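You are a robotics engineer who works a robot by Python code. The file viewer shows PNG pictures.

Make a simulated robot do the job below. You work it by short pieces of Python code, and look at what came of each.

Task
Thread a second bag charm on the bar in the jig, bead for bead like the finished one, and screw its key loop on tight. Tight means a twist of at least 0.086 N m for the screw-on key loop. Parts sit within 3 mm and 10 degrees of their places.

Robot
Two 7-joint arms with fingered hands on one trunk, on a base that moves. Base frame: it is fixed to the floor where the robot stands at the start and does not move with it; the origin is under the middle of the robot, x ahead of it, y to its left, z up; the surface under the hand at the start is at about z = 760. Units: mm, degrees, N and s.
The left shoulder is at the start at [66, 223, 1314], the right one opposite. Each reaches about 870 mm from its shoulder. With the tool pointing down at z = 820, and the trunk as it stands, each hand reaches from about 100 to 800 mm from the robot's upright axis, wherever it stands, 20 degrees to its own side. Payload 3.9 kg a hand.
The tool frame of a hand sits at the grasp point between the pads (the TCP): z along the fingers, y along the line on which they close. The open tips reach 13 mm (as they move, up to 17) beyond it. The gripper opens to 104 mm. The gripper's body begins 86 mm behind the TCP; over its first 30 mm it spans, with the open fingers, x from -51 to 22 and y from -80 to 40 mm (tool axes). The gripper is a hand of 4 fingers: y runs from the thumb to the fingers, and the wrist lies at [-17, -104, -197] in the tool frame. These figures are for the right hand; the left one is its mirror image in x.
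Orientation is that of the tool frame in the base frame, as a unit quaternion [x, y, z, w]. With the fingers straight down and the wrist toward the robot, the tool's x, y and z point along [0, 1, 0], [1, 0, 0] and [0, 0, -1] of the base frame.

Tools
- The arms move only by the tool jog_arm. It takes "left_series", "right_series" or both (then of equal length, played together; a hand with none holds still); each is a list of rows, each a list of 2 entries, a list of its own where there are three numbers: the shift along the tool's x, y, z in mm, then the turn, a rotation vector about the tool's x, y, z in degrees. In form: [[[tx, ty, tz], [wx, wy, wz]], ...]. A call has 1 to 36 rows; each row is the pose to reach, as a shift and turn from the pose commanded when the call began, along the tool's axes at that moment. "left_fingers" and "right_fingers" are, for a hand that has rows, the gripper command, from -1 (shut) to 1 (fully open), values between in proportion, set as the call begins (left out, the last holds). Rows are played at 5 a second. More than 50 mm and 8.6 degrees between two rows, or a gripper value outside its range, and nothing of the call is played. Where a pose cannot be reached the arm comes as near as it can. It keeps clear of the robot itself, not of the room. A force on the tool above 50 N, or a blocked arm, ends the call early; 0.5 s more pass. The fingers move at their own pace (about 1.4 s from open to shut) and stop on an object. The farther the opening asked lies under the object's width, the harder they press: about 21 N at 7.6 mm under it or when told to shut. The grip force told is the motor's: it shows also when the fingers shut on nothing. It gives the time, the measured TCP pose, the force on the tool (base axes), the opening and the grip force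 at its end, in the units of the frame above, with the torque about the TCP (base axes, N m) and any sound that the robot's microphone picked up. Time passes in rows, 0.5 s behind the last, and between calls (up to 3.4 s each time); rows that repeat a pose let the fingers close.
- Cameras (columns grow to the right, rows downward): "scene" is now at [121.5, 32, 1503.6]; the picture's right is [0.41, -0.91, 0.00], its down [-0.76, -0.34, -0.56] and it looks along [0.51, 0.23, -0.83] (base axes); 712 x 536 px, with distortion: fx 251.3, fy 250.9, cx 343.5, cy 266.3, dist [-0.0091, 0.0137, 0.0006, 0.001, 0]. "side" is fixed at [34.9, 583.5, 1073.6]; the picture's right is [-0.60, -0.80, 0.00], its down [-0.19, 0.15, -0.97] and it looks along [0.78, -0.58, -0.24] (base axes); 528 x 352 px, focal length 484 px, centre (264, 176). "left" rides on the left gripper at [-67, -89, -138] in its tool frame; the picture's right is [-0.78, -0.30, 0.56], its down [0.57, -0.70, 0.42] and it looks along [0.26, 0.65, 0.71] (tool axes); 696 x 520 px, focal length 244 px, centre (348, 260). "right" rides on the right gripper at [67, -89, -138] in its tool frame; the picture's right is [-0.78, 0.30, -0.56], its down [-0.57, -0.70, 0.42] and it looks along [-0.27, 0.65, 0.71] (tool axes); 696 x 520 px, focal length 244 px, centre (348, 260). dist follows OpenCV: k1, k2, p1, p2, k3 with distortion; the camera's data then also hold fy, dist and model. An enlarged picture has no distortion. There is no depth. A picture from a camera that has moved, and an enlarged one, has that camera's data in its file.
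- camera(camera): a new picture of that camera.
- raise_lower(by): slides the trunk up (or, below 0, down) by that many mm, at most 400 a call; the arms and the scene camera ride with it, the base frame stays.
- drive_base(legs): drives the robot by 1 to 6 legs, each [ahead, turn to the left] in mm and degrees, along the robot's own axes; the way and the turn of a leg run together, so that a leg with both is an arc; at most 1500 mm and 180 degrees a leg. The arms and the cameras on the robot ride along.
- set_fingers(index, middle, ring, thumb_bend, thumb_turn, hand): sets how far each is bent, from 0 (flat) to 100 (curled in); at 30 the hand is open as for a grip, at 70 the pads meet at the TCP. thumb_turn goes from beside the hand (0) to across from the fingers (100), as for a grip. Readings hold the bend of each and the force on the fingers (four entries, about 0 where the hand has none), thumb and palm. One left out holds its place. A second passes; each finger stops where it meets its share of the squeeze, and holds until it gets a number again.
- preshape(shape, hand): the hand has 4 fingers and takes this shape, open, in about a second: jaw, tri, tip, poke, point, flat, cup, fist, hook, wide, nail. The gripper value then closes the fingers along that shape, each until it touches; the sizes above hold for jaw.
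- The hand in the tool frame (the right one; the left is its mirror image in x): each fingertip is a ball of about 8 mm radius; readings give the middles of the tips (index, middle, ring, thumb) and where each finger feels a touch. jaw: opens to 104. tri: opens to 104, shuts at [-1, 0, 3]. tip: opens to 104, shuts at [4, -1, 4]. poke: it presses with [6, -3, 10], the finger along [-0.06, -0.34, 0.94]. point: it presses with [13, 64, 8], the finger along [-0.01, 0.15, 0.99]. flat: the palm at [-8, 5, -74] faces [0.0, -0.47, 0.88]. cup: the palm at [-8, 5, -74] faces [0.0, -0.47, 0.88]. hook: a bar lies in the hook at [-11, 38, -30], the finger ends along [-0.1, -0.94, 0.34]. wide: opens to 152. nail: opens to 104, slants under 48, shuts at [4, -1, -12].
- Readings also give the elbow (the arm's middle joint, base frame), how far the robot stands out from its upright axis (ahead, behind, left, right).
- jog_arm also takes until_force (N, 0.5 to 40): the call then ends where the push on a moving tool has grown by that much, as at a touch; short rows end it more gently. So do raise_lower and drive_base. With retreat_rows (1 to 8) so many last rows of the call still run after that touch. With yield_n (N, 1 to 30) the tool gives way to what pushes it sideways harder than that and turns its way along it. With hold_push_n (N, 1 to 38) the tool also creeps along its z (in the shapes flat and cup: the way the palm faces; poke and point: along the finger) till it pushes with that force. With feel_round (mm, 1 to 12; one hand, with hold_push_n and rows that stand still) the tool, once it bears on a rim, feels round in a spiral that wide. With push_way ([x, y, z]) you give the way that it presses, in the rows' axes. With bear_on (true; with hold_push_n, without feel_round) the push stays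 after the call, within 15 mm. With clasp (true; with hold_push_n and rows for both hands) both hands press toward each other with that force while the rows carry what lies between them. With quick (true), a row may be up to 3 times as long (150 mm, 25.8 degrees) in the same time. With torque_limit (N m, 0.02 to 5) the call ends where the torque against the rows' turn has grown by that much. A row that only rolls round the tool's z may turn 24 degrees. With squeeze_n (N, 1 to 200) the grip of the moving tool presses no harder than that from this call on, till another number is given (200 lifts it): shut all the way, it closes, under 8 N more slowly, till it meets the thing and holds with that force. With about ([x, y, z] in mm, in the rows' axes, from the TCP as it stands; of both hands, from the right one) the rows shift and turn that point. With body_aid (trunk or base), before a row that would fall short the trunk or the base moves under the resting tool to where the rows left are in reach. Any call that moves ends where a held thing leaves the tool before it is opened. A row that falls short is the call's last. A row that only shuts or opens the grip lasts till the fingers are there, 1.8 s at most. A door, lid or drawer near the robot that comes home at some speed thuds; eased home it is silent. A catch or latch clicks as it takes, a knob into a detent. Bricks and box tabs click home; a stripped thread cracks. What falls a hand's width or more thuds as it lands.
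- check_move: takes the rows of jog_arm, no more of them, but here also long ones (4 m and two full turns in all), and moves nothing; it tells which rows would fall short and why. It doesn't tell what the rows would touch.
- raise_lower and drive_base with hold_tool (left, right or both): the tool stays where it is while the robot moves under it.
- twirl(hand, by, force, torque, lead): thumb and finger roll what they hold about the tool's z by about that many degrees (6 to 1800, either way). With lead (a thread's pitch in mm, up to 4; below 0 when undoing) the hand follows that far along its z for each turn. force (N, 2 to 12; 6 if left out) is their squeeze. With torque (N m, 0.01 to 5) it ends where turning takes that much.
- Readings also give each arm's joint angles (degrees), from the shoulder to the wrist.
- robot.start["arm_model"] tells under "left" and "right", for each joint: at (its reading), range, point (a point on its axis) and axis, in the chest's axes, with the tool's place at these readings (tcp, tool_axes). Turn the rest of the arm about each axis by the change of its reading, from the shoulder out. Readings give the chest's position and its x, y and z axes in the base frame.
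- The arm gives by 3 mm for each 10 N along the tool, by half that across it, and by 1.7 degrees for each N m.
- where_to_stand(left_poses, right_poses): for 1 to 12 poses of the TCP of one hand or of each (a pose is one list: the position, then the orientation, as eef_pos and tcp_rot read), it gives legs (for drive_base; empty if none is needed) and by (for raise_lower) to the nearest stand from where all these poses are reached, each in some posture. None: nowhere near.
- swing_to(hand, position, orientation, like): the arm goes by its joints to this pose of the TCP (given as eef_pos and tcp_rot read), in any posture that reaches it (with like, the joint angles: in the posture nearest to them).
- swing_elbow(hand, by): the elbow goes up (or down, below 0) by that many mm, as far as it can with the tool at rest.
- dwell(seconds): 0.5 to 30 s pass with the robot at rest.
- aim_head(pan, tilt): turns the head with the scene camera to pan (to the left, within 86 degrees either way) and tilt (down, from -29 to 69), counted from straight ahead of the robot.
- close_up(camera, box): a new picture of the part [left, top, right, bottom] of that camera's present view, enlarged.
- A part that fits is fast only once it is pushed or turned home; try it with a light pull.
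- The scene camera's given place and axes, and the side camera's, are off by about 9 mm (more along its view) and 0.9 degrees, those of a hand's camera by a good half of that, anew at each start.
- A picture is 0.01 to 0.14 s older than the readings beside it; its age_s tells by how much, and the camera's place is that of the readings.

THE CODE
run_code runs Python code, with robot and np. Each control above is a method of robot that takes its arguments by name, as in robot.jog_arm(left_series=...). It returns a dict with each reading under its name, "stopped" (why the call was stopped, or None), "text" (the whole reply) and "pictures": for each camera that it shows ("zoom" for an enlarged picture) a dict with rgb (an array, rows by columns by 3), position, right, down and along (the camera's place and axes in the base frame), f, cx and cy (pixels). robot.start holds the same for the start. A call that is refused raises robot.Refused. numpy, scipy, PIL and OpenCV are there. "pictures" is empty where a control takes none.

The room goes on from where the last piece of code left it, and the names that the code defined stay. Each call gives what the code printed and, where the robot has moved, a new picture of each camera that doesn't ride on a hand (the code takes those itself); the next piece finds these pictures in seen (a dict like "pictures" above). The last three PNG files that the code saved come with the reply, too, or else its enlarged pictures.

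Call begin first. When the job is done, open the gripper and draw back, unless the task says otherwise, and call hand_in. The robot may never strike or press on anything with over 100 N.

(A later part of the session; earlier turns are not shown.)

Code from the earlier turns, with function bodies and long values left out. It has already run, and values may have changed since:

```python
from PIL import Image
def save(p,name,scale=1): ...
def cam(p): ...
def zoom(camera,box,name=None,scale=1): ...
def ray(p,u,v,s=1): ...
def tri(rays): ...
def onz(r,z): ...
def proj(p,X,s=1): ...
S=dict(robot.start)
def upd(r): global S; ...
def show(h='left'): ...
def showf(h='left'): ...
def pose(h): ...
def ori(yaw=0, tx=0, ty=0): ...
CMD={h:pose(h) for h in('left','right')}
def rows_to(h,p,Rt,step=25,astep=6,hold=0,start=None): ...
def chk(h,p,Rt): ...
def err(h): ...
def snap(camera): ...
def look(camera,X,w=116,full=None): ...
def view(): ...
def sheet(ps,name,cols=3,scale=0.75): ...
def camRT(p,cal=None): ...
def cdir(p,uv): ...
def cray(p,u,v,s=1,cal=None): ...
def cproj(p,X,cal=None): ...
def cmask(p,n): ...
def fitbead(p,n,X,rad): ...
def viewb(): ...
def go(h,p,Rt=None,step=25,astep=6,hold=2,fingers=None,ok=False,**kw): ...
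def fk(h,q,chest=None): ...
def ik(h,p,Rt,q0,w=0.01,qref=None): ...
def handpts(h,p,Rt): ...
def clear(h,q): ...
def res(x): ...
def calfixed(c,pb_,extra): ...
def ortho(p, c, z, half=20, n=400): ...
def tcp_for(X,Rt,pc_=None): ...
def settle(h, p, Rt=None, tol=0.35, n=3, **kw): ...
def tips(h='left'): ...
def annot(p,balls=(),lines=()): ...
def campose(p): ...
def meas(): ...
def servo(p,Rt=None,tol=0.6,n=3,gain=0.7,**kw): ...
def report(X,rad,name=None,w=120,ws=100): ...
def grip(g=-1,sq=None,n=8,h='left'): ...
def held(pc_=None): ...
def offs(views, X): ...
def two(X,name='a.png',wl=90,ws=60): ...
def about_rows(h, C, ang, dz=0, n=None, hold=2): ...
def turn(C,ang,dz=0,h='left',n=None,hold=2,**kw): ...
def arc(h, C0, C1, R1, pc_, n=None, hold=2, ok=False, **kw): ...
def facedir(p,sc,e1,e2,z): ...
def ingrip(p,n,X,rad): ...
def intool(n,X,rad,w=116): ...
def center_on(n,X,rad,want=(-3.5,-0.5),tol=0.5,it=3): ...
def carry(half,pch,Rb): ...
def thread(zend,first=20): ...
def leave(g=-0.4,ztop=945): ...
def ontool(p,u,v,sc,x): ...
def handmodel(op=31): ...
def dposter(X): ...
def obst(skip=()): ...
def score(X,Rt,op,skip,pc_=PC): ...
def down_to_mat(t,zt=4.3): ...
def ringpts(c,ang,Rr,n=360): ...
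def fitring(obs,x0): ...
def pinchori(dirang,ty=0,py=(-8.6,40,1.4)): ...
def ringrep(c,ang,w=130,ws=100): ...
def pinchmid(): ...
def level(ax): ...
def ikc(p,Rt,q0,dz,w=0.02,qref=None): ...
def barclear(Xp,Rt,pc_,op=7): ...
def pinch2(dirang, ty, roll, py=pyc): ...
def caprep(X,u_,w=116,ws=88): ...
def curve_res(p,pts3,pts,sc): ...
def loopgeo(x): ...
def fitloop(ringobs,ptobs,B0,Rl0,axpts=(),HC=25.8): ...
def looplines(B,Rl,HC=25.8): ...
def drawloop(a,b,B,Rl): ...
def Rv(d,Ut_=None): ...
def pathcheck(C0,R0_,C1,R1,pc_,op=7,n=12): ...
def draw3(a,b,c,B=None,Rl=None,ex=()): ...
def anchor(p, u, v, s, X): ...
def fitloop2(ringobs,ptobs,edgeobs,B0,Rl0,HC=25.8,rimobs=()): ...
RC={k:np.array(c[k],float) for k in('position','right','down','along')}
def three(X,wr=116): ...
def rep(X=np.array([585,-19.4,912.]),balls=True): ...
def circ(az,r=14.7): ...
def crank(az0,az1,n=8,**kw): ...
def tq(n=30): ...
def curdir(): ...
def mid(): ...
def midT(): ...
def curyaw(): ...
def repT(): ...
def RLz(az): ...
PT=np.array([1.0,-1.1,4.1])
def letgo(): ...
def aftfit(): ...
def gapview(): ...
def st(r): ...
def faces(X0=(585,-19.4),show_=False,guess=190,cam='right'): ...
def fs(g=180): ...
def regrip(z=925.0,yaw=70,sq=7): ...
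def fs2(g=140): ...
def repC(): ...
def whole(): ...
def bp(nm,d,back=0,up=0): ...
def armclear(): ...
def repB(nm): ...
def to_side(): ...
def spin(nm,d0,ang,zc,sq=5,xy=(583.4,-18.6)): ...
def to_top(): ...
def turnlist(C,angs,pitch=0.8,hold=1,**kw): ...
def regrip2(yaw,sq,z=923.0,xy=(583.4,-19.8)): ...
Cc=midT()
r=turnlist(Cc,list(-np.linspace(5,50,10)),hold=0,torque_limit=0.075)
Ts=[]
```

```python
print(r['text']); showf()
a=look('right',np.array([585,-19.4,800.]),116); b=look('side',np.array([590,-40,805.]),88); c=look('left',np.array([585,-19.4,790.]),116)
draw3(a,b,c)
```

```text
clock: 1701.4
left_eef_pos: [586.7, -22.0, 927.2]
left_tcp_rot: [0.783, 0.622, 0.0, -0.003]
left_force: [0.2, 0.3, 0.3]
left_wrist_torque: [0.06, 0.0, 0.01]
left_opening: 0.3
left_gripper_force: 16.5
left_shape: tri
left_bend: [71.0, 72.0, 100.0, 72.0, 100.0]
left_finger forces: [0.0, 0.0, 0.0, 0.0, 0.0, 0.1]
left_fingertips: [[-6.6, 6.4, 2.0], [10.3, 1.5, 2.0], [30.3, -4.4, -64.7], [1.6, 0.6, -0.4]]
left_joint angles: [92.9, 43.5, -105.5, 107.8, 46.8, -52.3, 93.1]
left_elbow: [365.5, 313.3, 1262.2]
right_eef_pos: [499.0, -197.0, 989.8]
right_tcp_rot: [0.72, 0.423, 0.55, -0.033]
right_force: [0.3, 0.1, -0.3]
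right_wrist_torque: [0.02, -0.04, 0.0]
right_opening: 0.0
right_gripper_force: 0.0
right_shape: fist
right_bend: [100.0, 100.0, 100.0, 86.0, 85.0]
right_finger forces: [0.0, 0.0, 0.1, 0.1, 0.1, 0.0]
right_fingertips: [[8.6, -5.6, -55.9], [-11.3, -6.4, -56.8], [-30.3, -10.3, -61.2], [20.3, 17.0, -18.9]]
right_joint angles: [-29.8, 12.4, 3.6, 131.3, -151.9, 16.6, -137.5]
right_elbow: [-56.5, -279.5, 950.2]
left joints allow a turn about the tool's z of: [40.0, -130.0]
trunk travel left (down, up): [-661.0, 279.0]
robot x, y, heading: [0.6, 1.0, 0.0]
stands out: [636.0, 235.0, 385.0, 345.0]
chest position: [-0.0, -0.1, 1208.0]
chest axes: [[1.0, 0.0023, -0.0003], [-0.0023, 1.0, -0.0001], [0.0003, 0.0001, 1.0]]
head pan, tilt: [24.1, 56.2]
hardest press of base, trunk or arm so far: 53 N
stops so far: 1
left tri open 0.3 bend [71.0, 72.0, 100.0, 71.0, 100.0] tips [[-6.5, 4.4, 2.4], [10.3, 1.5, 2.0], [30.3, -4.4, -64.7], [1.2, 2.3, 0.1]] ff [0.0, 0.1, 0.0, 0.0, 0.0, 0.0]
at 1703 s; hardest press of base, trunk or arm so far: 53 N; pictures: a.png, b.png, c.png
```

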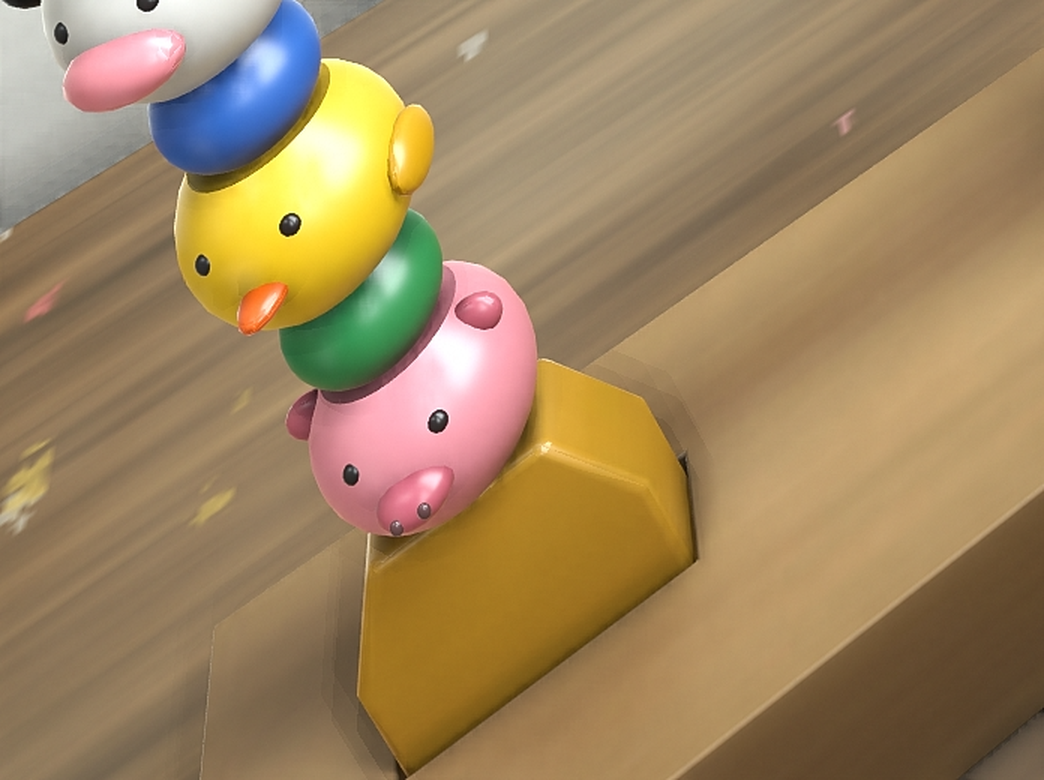

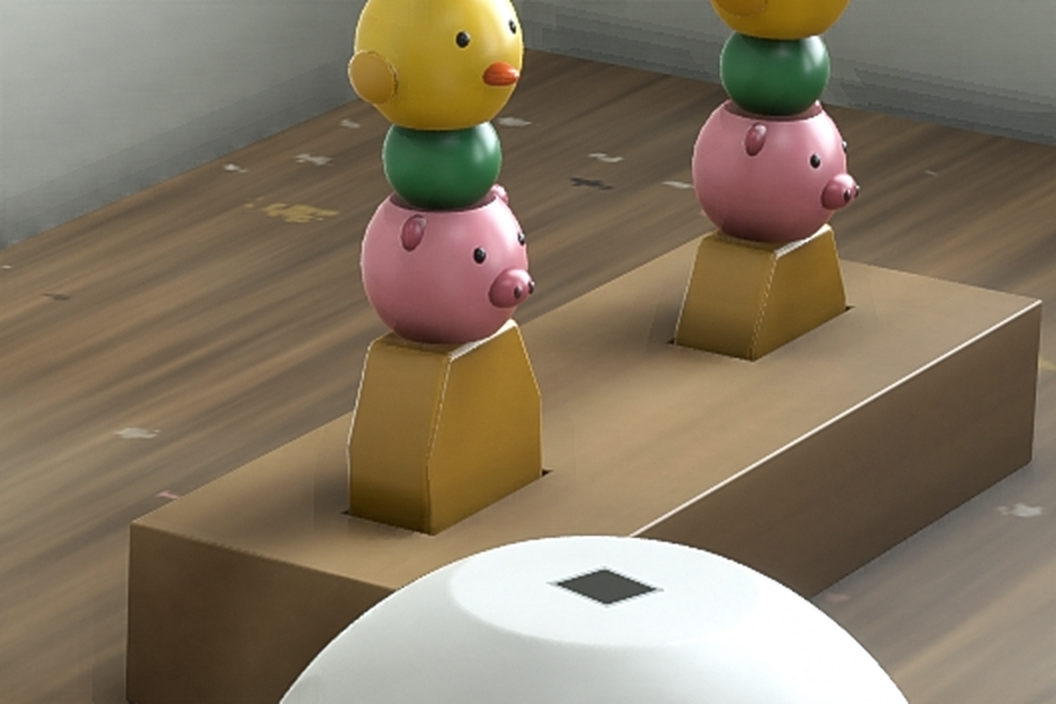

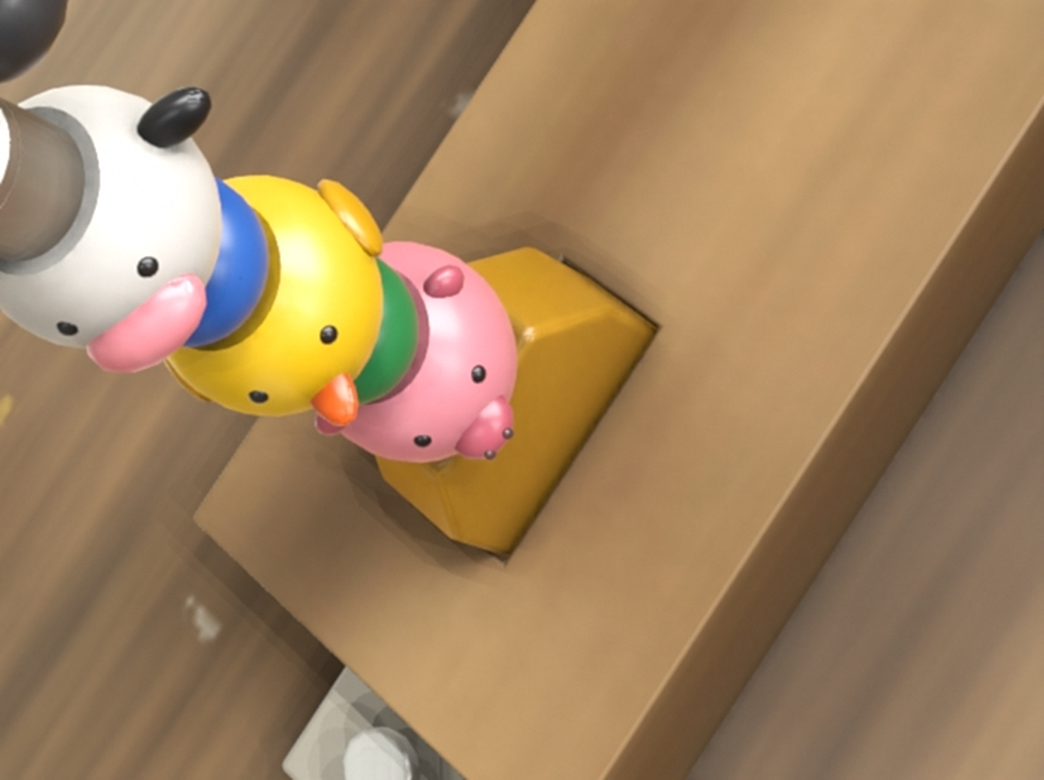

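```python
r=go('left',CMD['left'][0]+[-4.0,-3.4,-2.5],step=1.0,hold=2,until_force=2.5,ok=True); st(r)
r=go('left',CMD['left'][0]+[0,0,-5.5],step=0.8,hold=3,until_force=2.5,ok=True); st(r)
a=look('right',np.array([585,-19.4,915.]),116); b=look('side',np.array([585,-19.4,915.]),88); c=look('side',np.array([590,-40,805.]),88)
draw3(a,b,c)
```

```text
yaw -13.0 ff [0.0, 0.2, 0.0, 0.0, 0.1] touch None F [0.11, 0.43, 0.27] T [0.0, -0.01, 0.05] stop None 
yaw -13.0 ff [0.0, 0.2, 0.0, 0.0, 0.0] touch None F [0.6, -0.06, -0.37] T [0.02, 0.02, -0.03] stop None
at 1707 s; hardest press of base, trunk or arm so far: 53 N; pictures: scene, side, a.png, b.png, c.png
```

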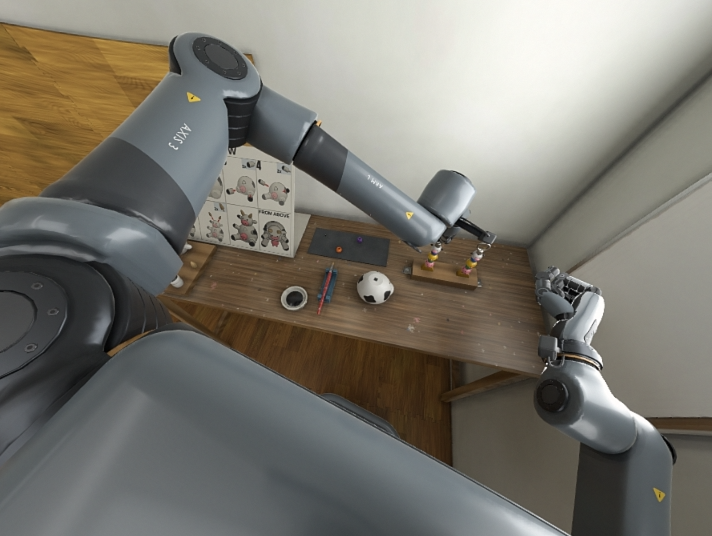

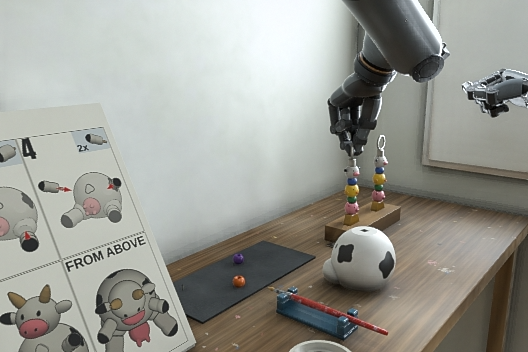

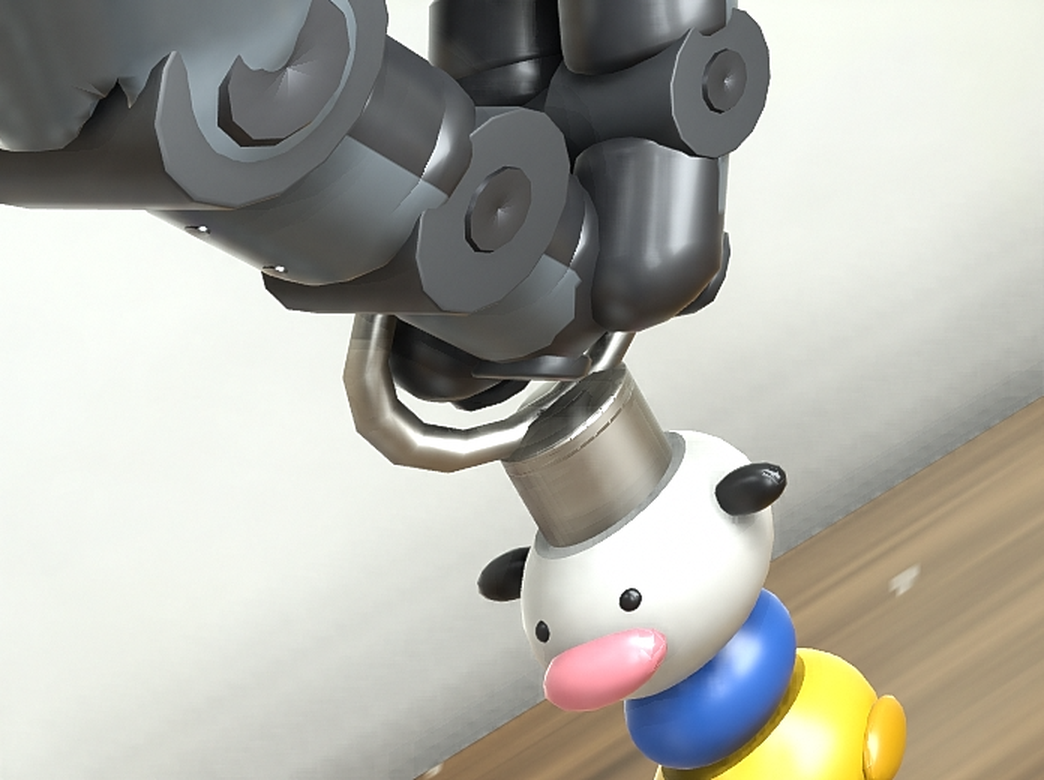

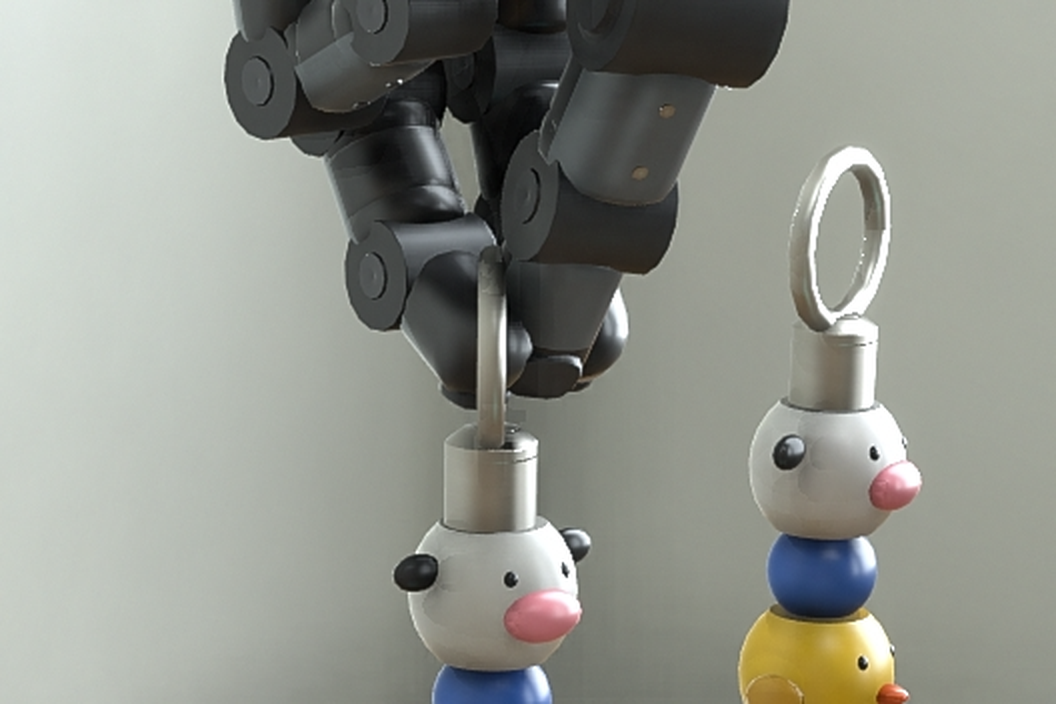

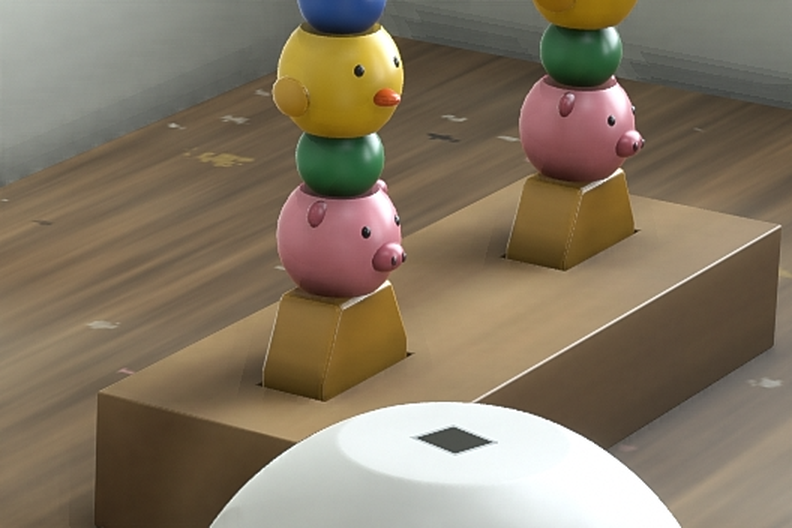

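```python
r=go('left',CMD['left'][0]+[-2.0,-2.4,-3.0],step=0.8,hold=3,until_force=2.5,ok=True); st(r)
ims=[look('side',np.array([585,-19.4,915.]),88)]
for g in(-0.9,-0.8,-0.68):
    r=grip(g,3,5); st(r); print(S['left_opening'])
    ims.append(look('side',np.array([585,-19.4,915.]),88))
    if np.linalg.norm(r['left_mean force'])>1.5: break
sheet(ims,'a.png',2,1.0)
c=look('right',np.array([585,-19.4,915.]),116); Image.fromarray(np.asarray(c['rgb']).astype(np.uint8)).save('b.png')
c=look('left',np.array([585,-19.4,915.]),116); Image.fromarray(np.asarray(c['rgb']).astype(np.uint8)).save('c.png')
```

```text
yaw -13.0 ff [0.0, 0.3, 0.0, 0.0, 0.0] touch [None, [5.1, 12.8, -6.4], None, None] F [0.12, -0.18, 0.83] T [0.01, -0.01, -0.01] stop None 
yaw -13.0 ff [0.0, 2.2, 0.0, 0.1, 0.0] touch [None, [7.3, 10.3, 10.2], None, None] F [-0.27, 0.26, 1.36] T [0.02, 0.01, -0.03] stop None 
5.4
yaw -13.0 ff [0.0, 4.0, 0.0, 0.0, 0.0] touch [None, [6.5, 13.2, 11.1], None, None] F [-0.93, 0.45, 2.31] T [-0.02, -0.02, 0.0] stop None 
11.4
at 1713 s; hardest press of base, trunk or arm so far: 53 N; pictures: scene, side, a.png, b.png, c.png
```

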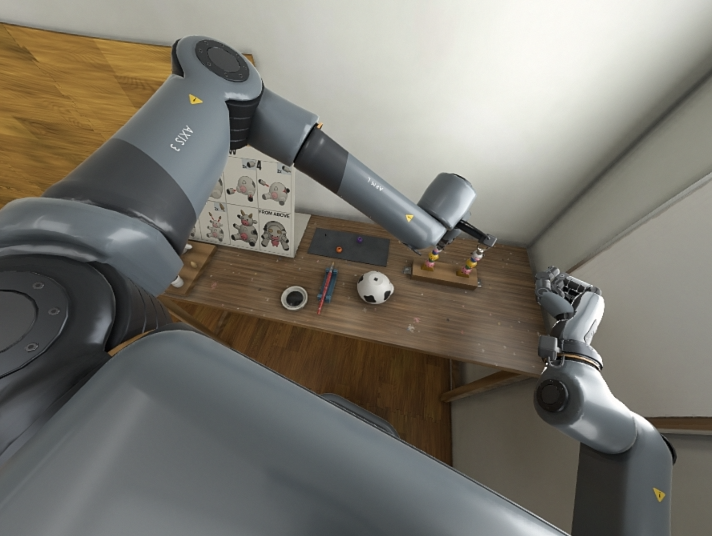

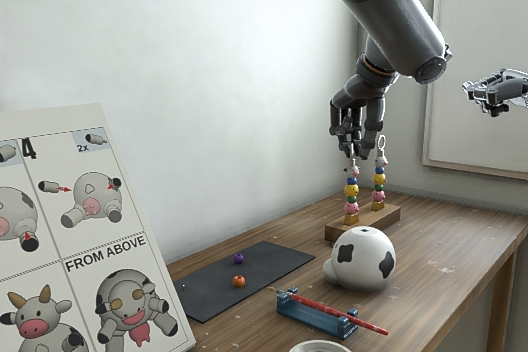

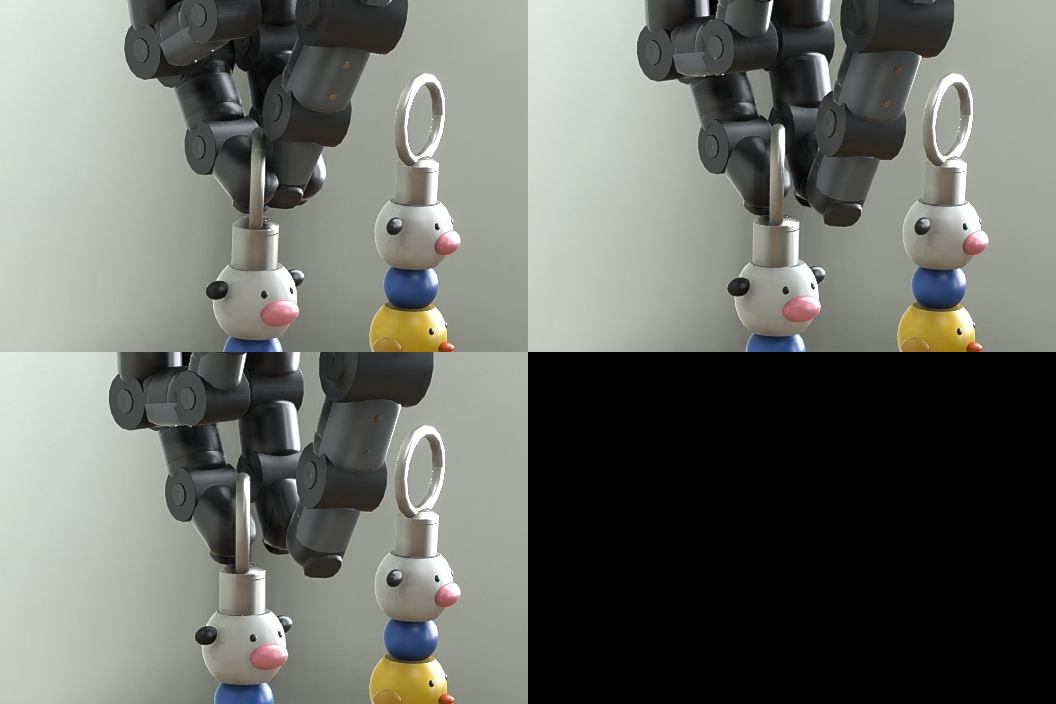

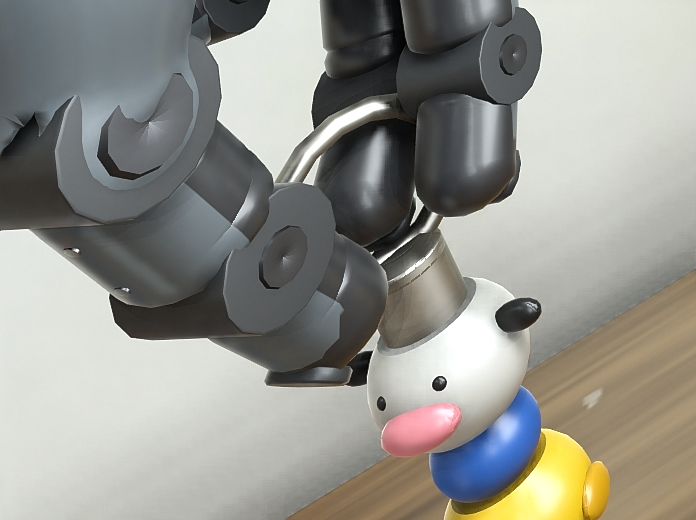

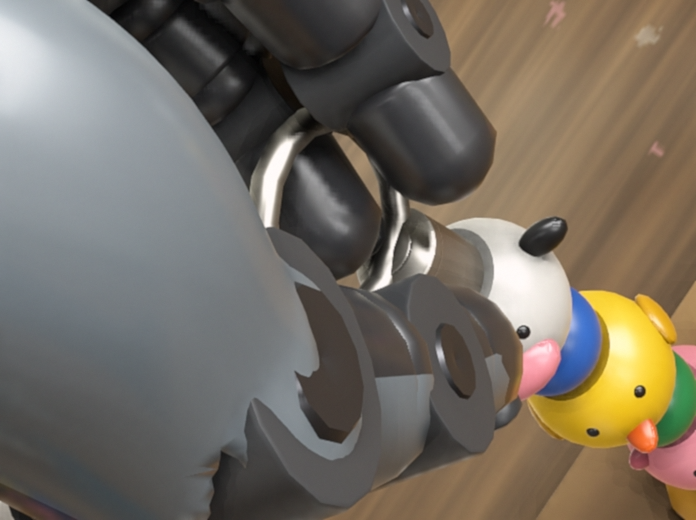

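```python
r=go('left',CMD['left'][0]+[-0.5,1.0,3.2],step=0.8,hold=3); st(r)
ims=[look('side',np.array([585,-19.4,915.]),88)]
for g in(-0.7,-0.6,-0.45):
    r=grip(g,3,5); st(r); print(S['left_opening'])
    ims.append(look('side',np.array([585,-19.4,915.]),88))
    if max(S['left_finger forces'])>1.5: break
sheet(ims,'a.png',2,1.0)
c=look('right',np.array([585,-19.4,915.]),116); Image.fromarray(np.asarray(c['rgb']).astype(np.uint8)).save('b.png')
c=look('left',np.array([585,-19.4,915.]),116); Image.fromarray(np.asarray(c['rgb']).astype(np.uint8)).save('c.png')
```

```text
yaw -13.0 ff [0.3, 0.2, 0.1, 0.0, 0.0] touch None F [-0.29, 0.4, -0.34] T [0.02, 0.0, -0.06] stop None 
yaw -13.0 ff [0.0, 0.2, 0.0, 0.0, 0.0] touch None F [-0.08, -0.16, -0.2] T [0.01, -0.02, 0.03] stop None 
16.7
yaw -13.0 ff [0.1, 0.1, 0.1, 0.0, 0.0] touch None F [-0.11, -0.02, -0.04] T [0.02, 0.0, 0.03] stop None 
22.3
yaw -13.0 ff [0.0, 0.1, 0.1, 0.0, 0.0] touch None F [0.0, -0.15, -0.07] T [0.0, 0.0, -0.03] stop None 
30.2
at 1719 s; hardest press of base, trunk or arm so far: 53 N; pictures: scene, side, a.png, b.png, c.png
```

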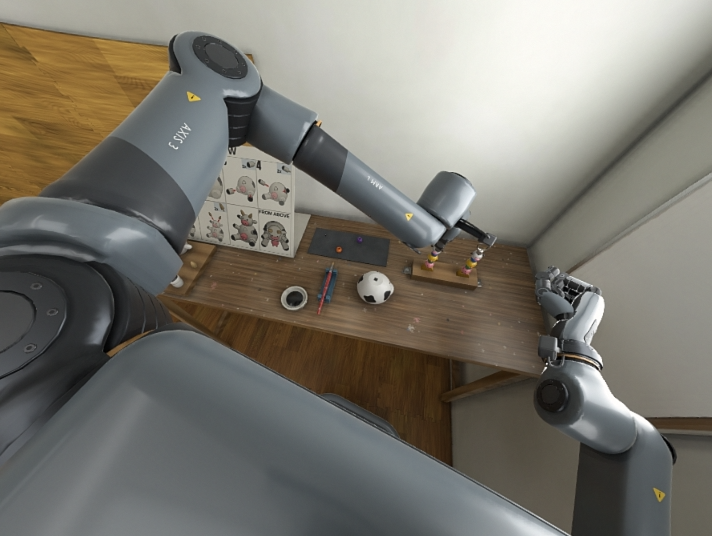

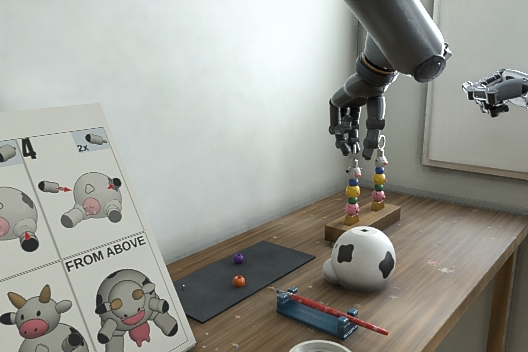

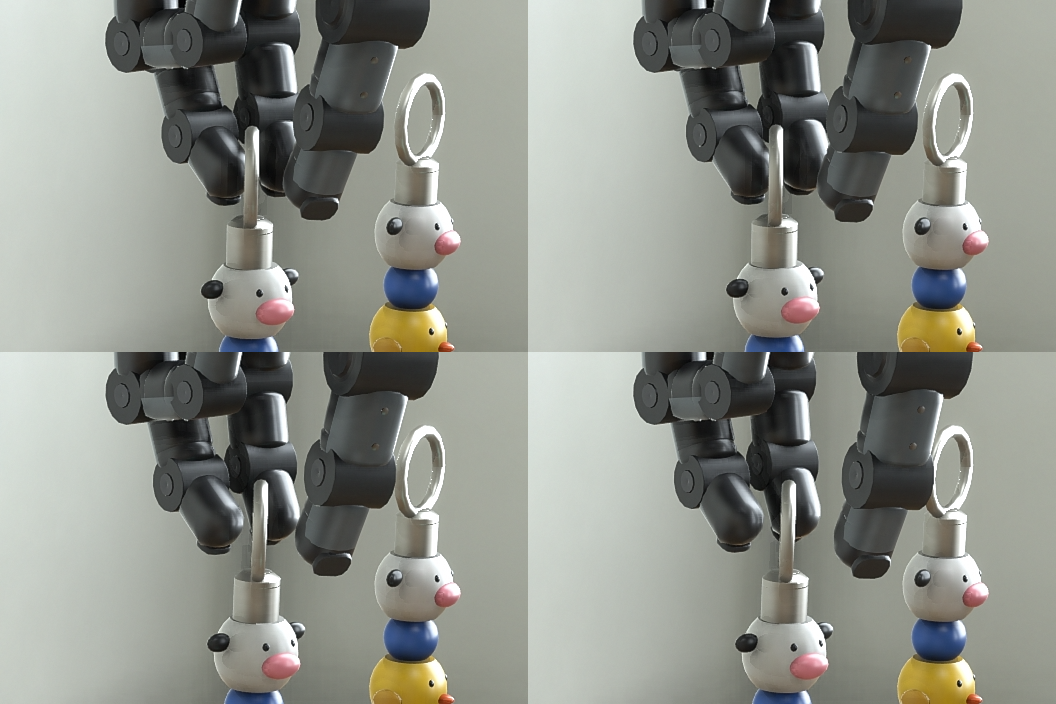

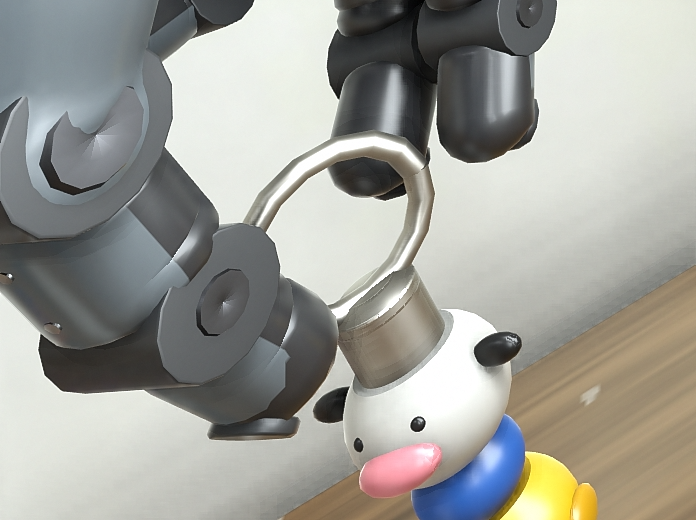

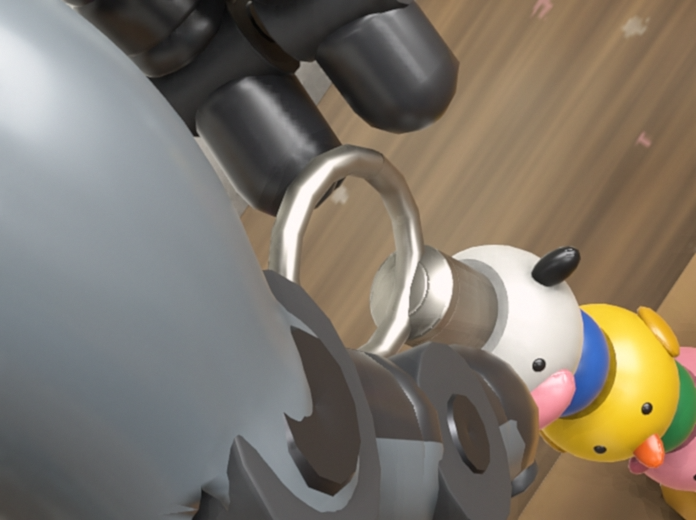

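```python
r=grip(-0.25,None,5); st(r)
r=go('left',CMD['left'][0]+[2,2,36],step=3,hold=2,until_force=1.5); st(r)
print(fs(180),fs(180),fs2())
a=look('right',np.array([585,-19.4,905.]),116); b=look('side',np.array([596,-68,855.]),176); c=look('right',np.array([585,-19.4,820.]),116)
draw3(a,b,c)
```

```text
yaw -13.0 ff [0.0, 0.0, 0.0, 0.0, 0.0] touch None F [-0.14, -0.01, 0.08] T [-0.02, 0.0, -0.05] stop None 
yaw -13.0 ff [0.1, 0.0, 0.0, 0.1, 0.0] touch None F [0.52, 0.02, -0.09] T [0.01, -0.03, 0.0] stop None 
{'cow': 171.6, 'chick': 177.1, 'pig': 186.2} {'cow': 171.7, 'chick': 177.1, 'pig': 186.3} {'cow': None, 'chick': None, 'pig': None}
at 1724 s; hardest press of base, trunk or arm so far: 53 N; pictures: scene, side, a.png, b.png, c.png
```

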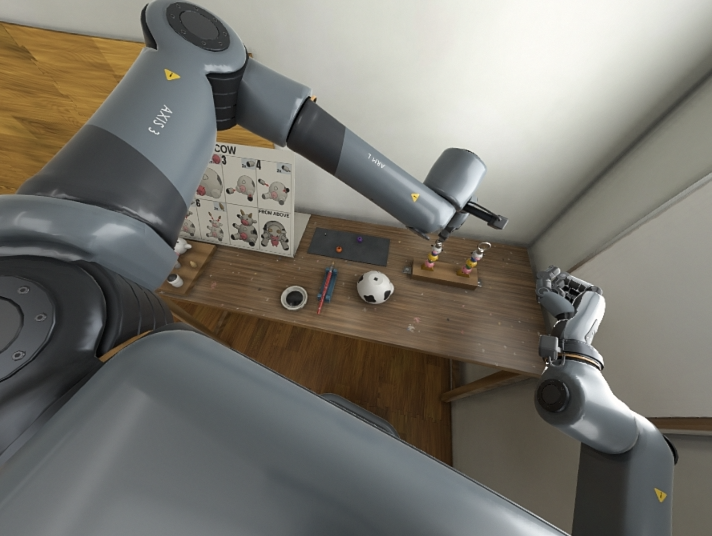

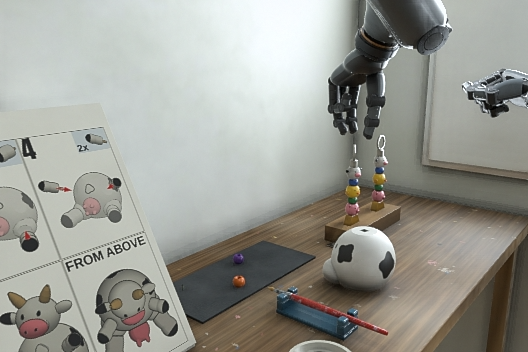

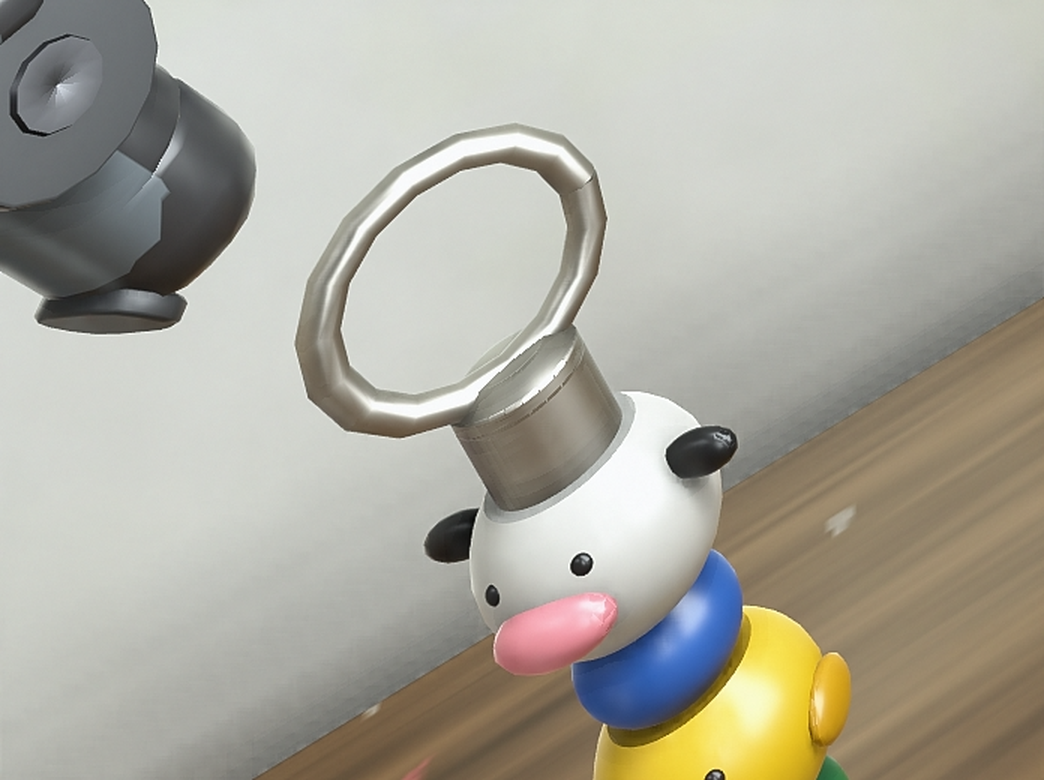

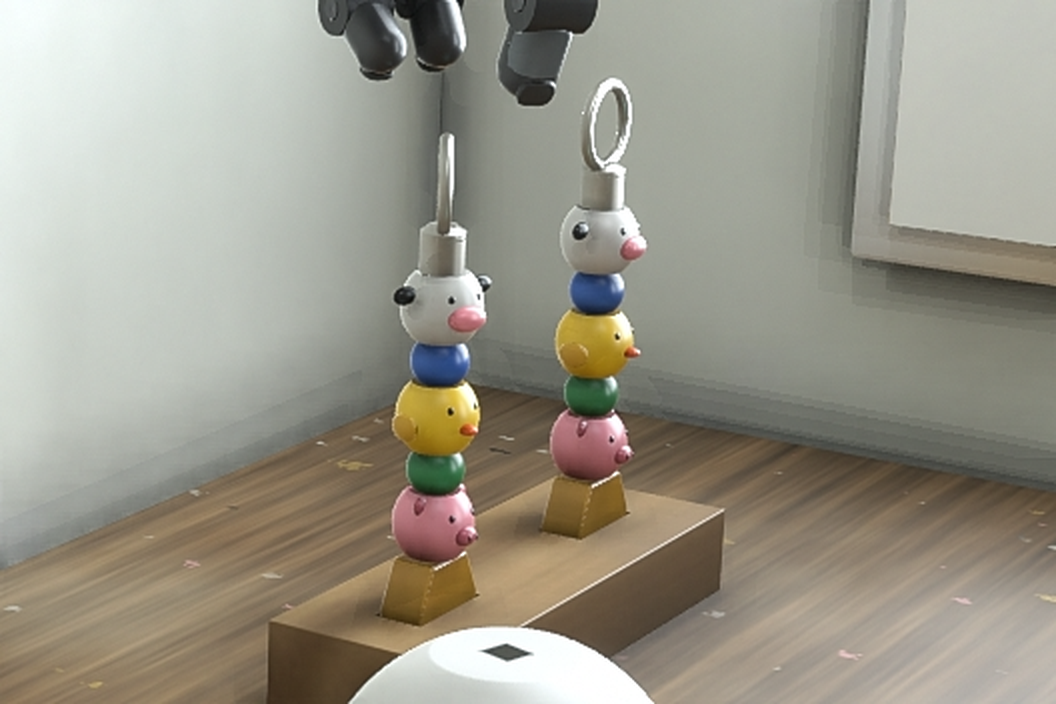

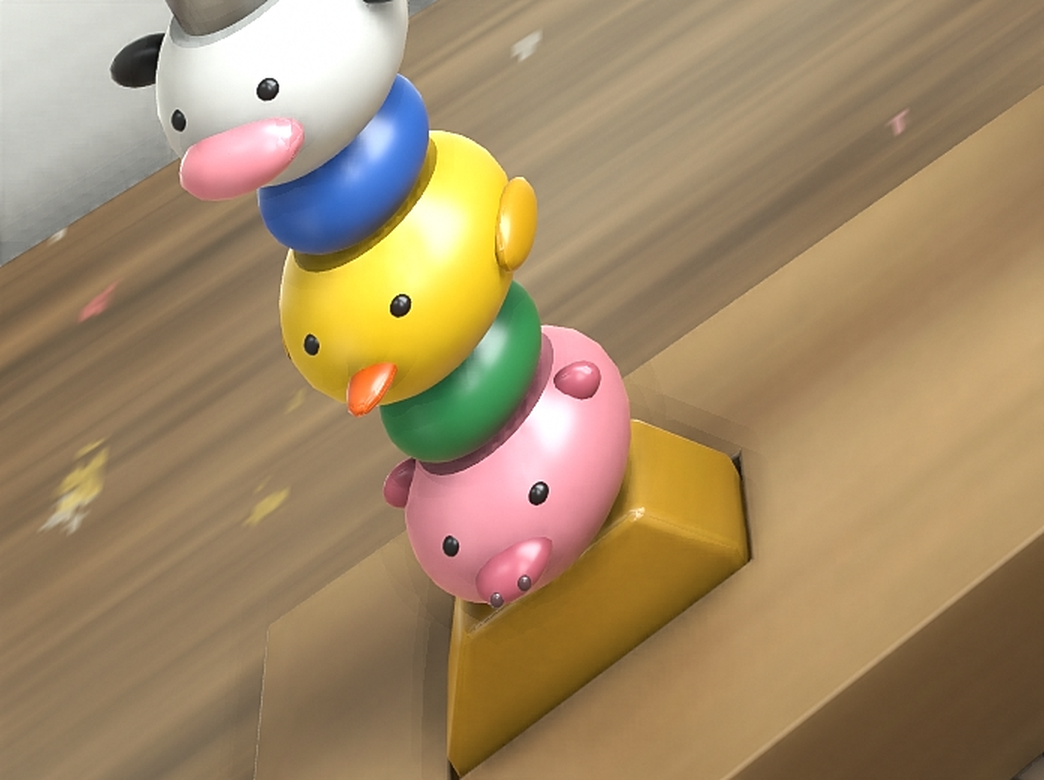

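```python
print(RC['position'])
r=grip(-0.65,None,5)
r=upd(robot.swing_elbow(hand='left',by=-50)); armclear()
arc('left',None,np.array([583.8,-20.2,952]),ori(42),PT,n=12,hold=1); armclear()
for y in(80,95,110):
    p0,r0=CMD['left']; rows,_,_=about_rows('left',midT()-[0,0,28],y-42,-28,int((y-42)/6)+1,0)
    print(y,robot.check_move(left_series=rows)['text'][:300])
```

```text
[ 339.2 -171.3 1063.1]
elbow [ 358.   330.3 1235.8] wrist [ 486.   13. 1153.] poster 267 ball 261 q [84.7, 45.3, -92.4, 109.8, 47.1, -61.4, 85.3]
elbow [ 380.4  248.4 1211.3] wrist [ 499.  -77. 1155.] poster 272 ball 277 q [85.0, 27.8, -86.4, 94.8, 57.9, -98.3, 127.2]
80 every row is in reach
left fingertips at the last pose, as now bent (base frame): [[598.0, -5.0, 925.0], [579.0, -2.0, 925.0], [556.0, -22.0, 983.0], [584.0, -38.0, 926.0]]
95 every row is in reach
left fingertips at the last pose, as now bent (base frame): [[593.0, -3.0, 925.0], [574.0, -4.0, 925.0], [557.0, -30.0, 983.0], [588.0, -38.0, 926.0]]
110 every row is in reach
left fingertips at the last pose, as now bent (base frame): [[588.0, -1.0, 925.0], [570.0, -8.0, 925.0], [560.0, -37.0, 983.0], [592.0, -37.0, 926.0]]
at 1730 s; hardest press of base, trunk or arm so far: 53 N; pictures: scene, side
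```

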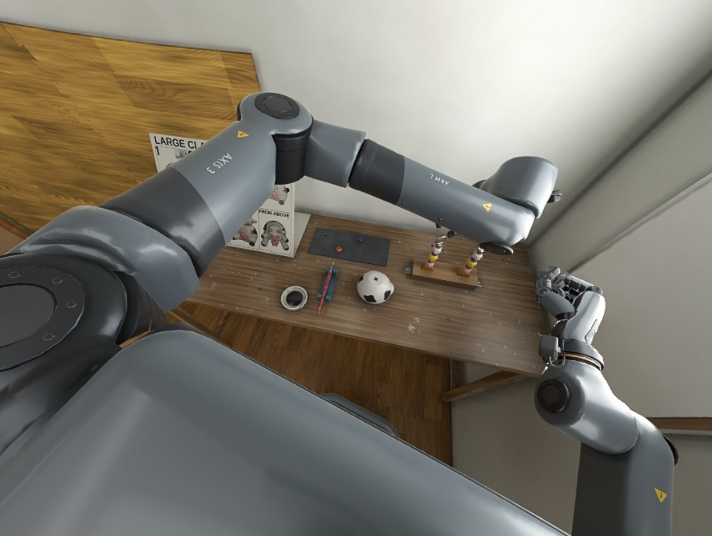

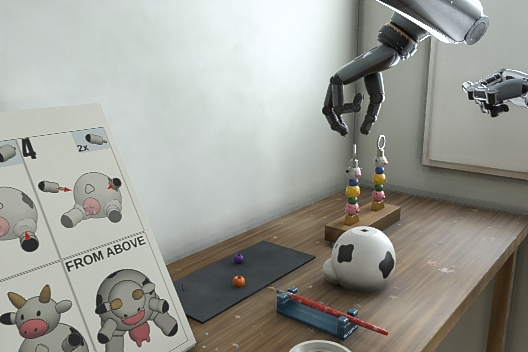

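```python
arc('left',None,np.array([584.2,-20.0,962]),ori(-20),PT,n=10,hold=0)
r=upd(robot.preshape(shape='tip',hand='left')); r=grip(-0.73,200,9); showf()
TT=[]
for i in range(8): TT.append(upd(robot.dwell(seconds=0.5))['left_fingertips'])
TT=np.mean(TT,0); PSp=(TT[0]+TT[3])/2; Ld=TT[0]-TT[3]; print(TT,PSp,np.linalg.norm(Ld))
def spori(line): return pinchori(line,0,py=Ld)
arc('left',None,np.array([584.0,-19.7,950]),spori(-108),PSp,n=16,hold=1); armclear()
arc('left',None,np.array([584.0,-19.7,916.0]),spori(-108),PSp,n=12,hold=3,until_force=1.2); show()
def repS():
    a,b,c=three(np.array([585,-19.4,912.])); hp,hr=campose(a); T=hp+hr.apply([TT[0],TT[3]]); print('mid',(T[0]+T[1])/2,'line',np.degrees(np.arctan2(*(T[0]-T[1])[[1,0]])).round(1),'op',S['left_opening'])
    draw3(a,b,c); return a,b,c
a,b,c=repS()
```

```text
left tip open 12.4 bend [64.0, 93.0, 95.0, 65.0, 100.0] tips [[-8.2, 14.1, 4.6], [11.3, -2.7, -45.0], [31.0, -7.2, -53.2], [-0.1, -16.2, 3.8]] ff [0.1, 0.0, 0.0, 0.0, 0.1, 0.1]
[[ -8.2  14.1   4.6]
 [ 11.3  -2.7 -45. ]
 [ 31.   -7.2 -53.2]
 [ -0.1 -16.2   3.8]] [-4.15 -1.05  4.2 ] 31.374193216718734
elbow [ 362.3  325.4 1214.5] wrist [ 614.   85. 1150.] poster 218 ball 277 q [79.9, 42.1, -76.1, 84.0, 115.9, -54.6, -45.6]
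left pos [589.9, -22.3, 919.9] q [1.0, -0.026, -0.005, 0.012] F [-0.5, 0.5, 0.2] T [0.0, 0.01, -0.02] open 12.4 gf 0.0 stopped None
mid [584.96 -19.09 916.08] line -108.0 op 12.4
at 1748 s; hardest press of base, trunk or arm so far: 53 N; pictures: scene, side, a.png, b.png, c.png
```

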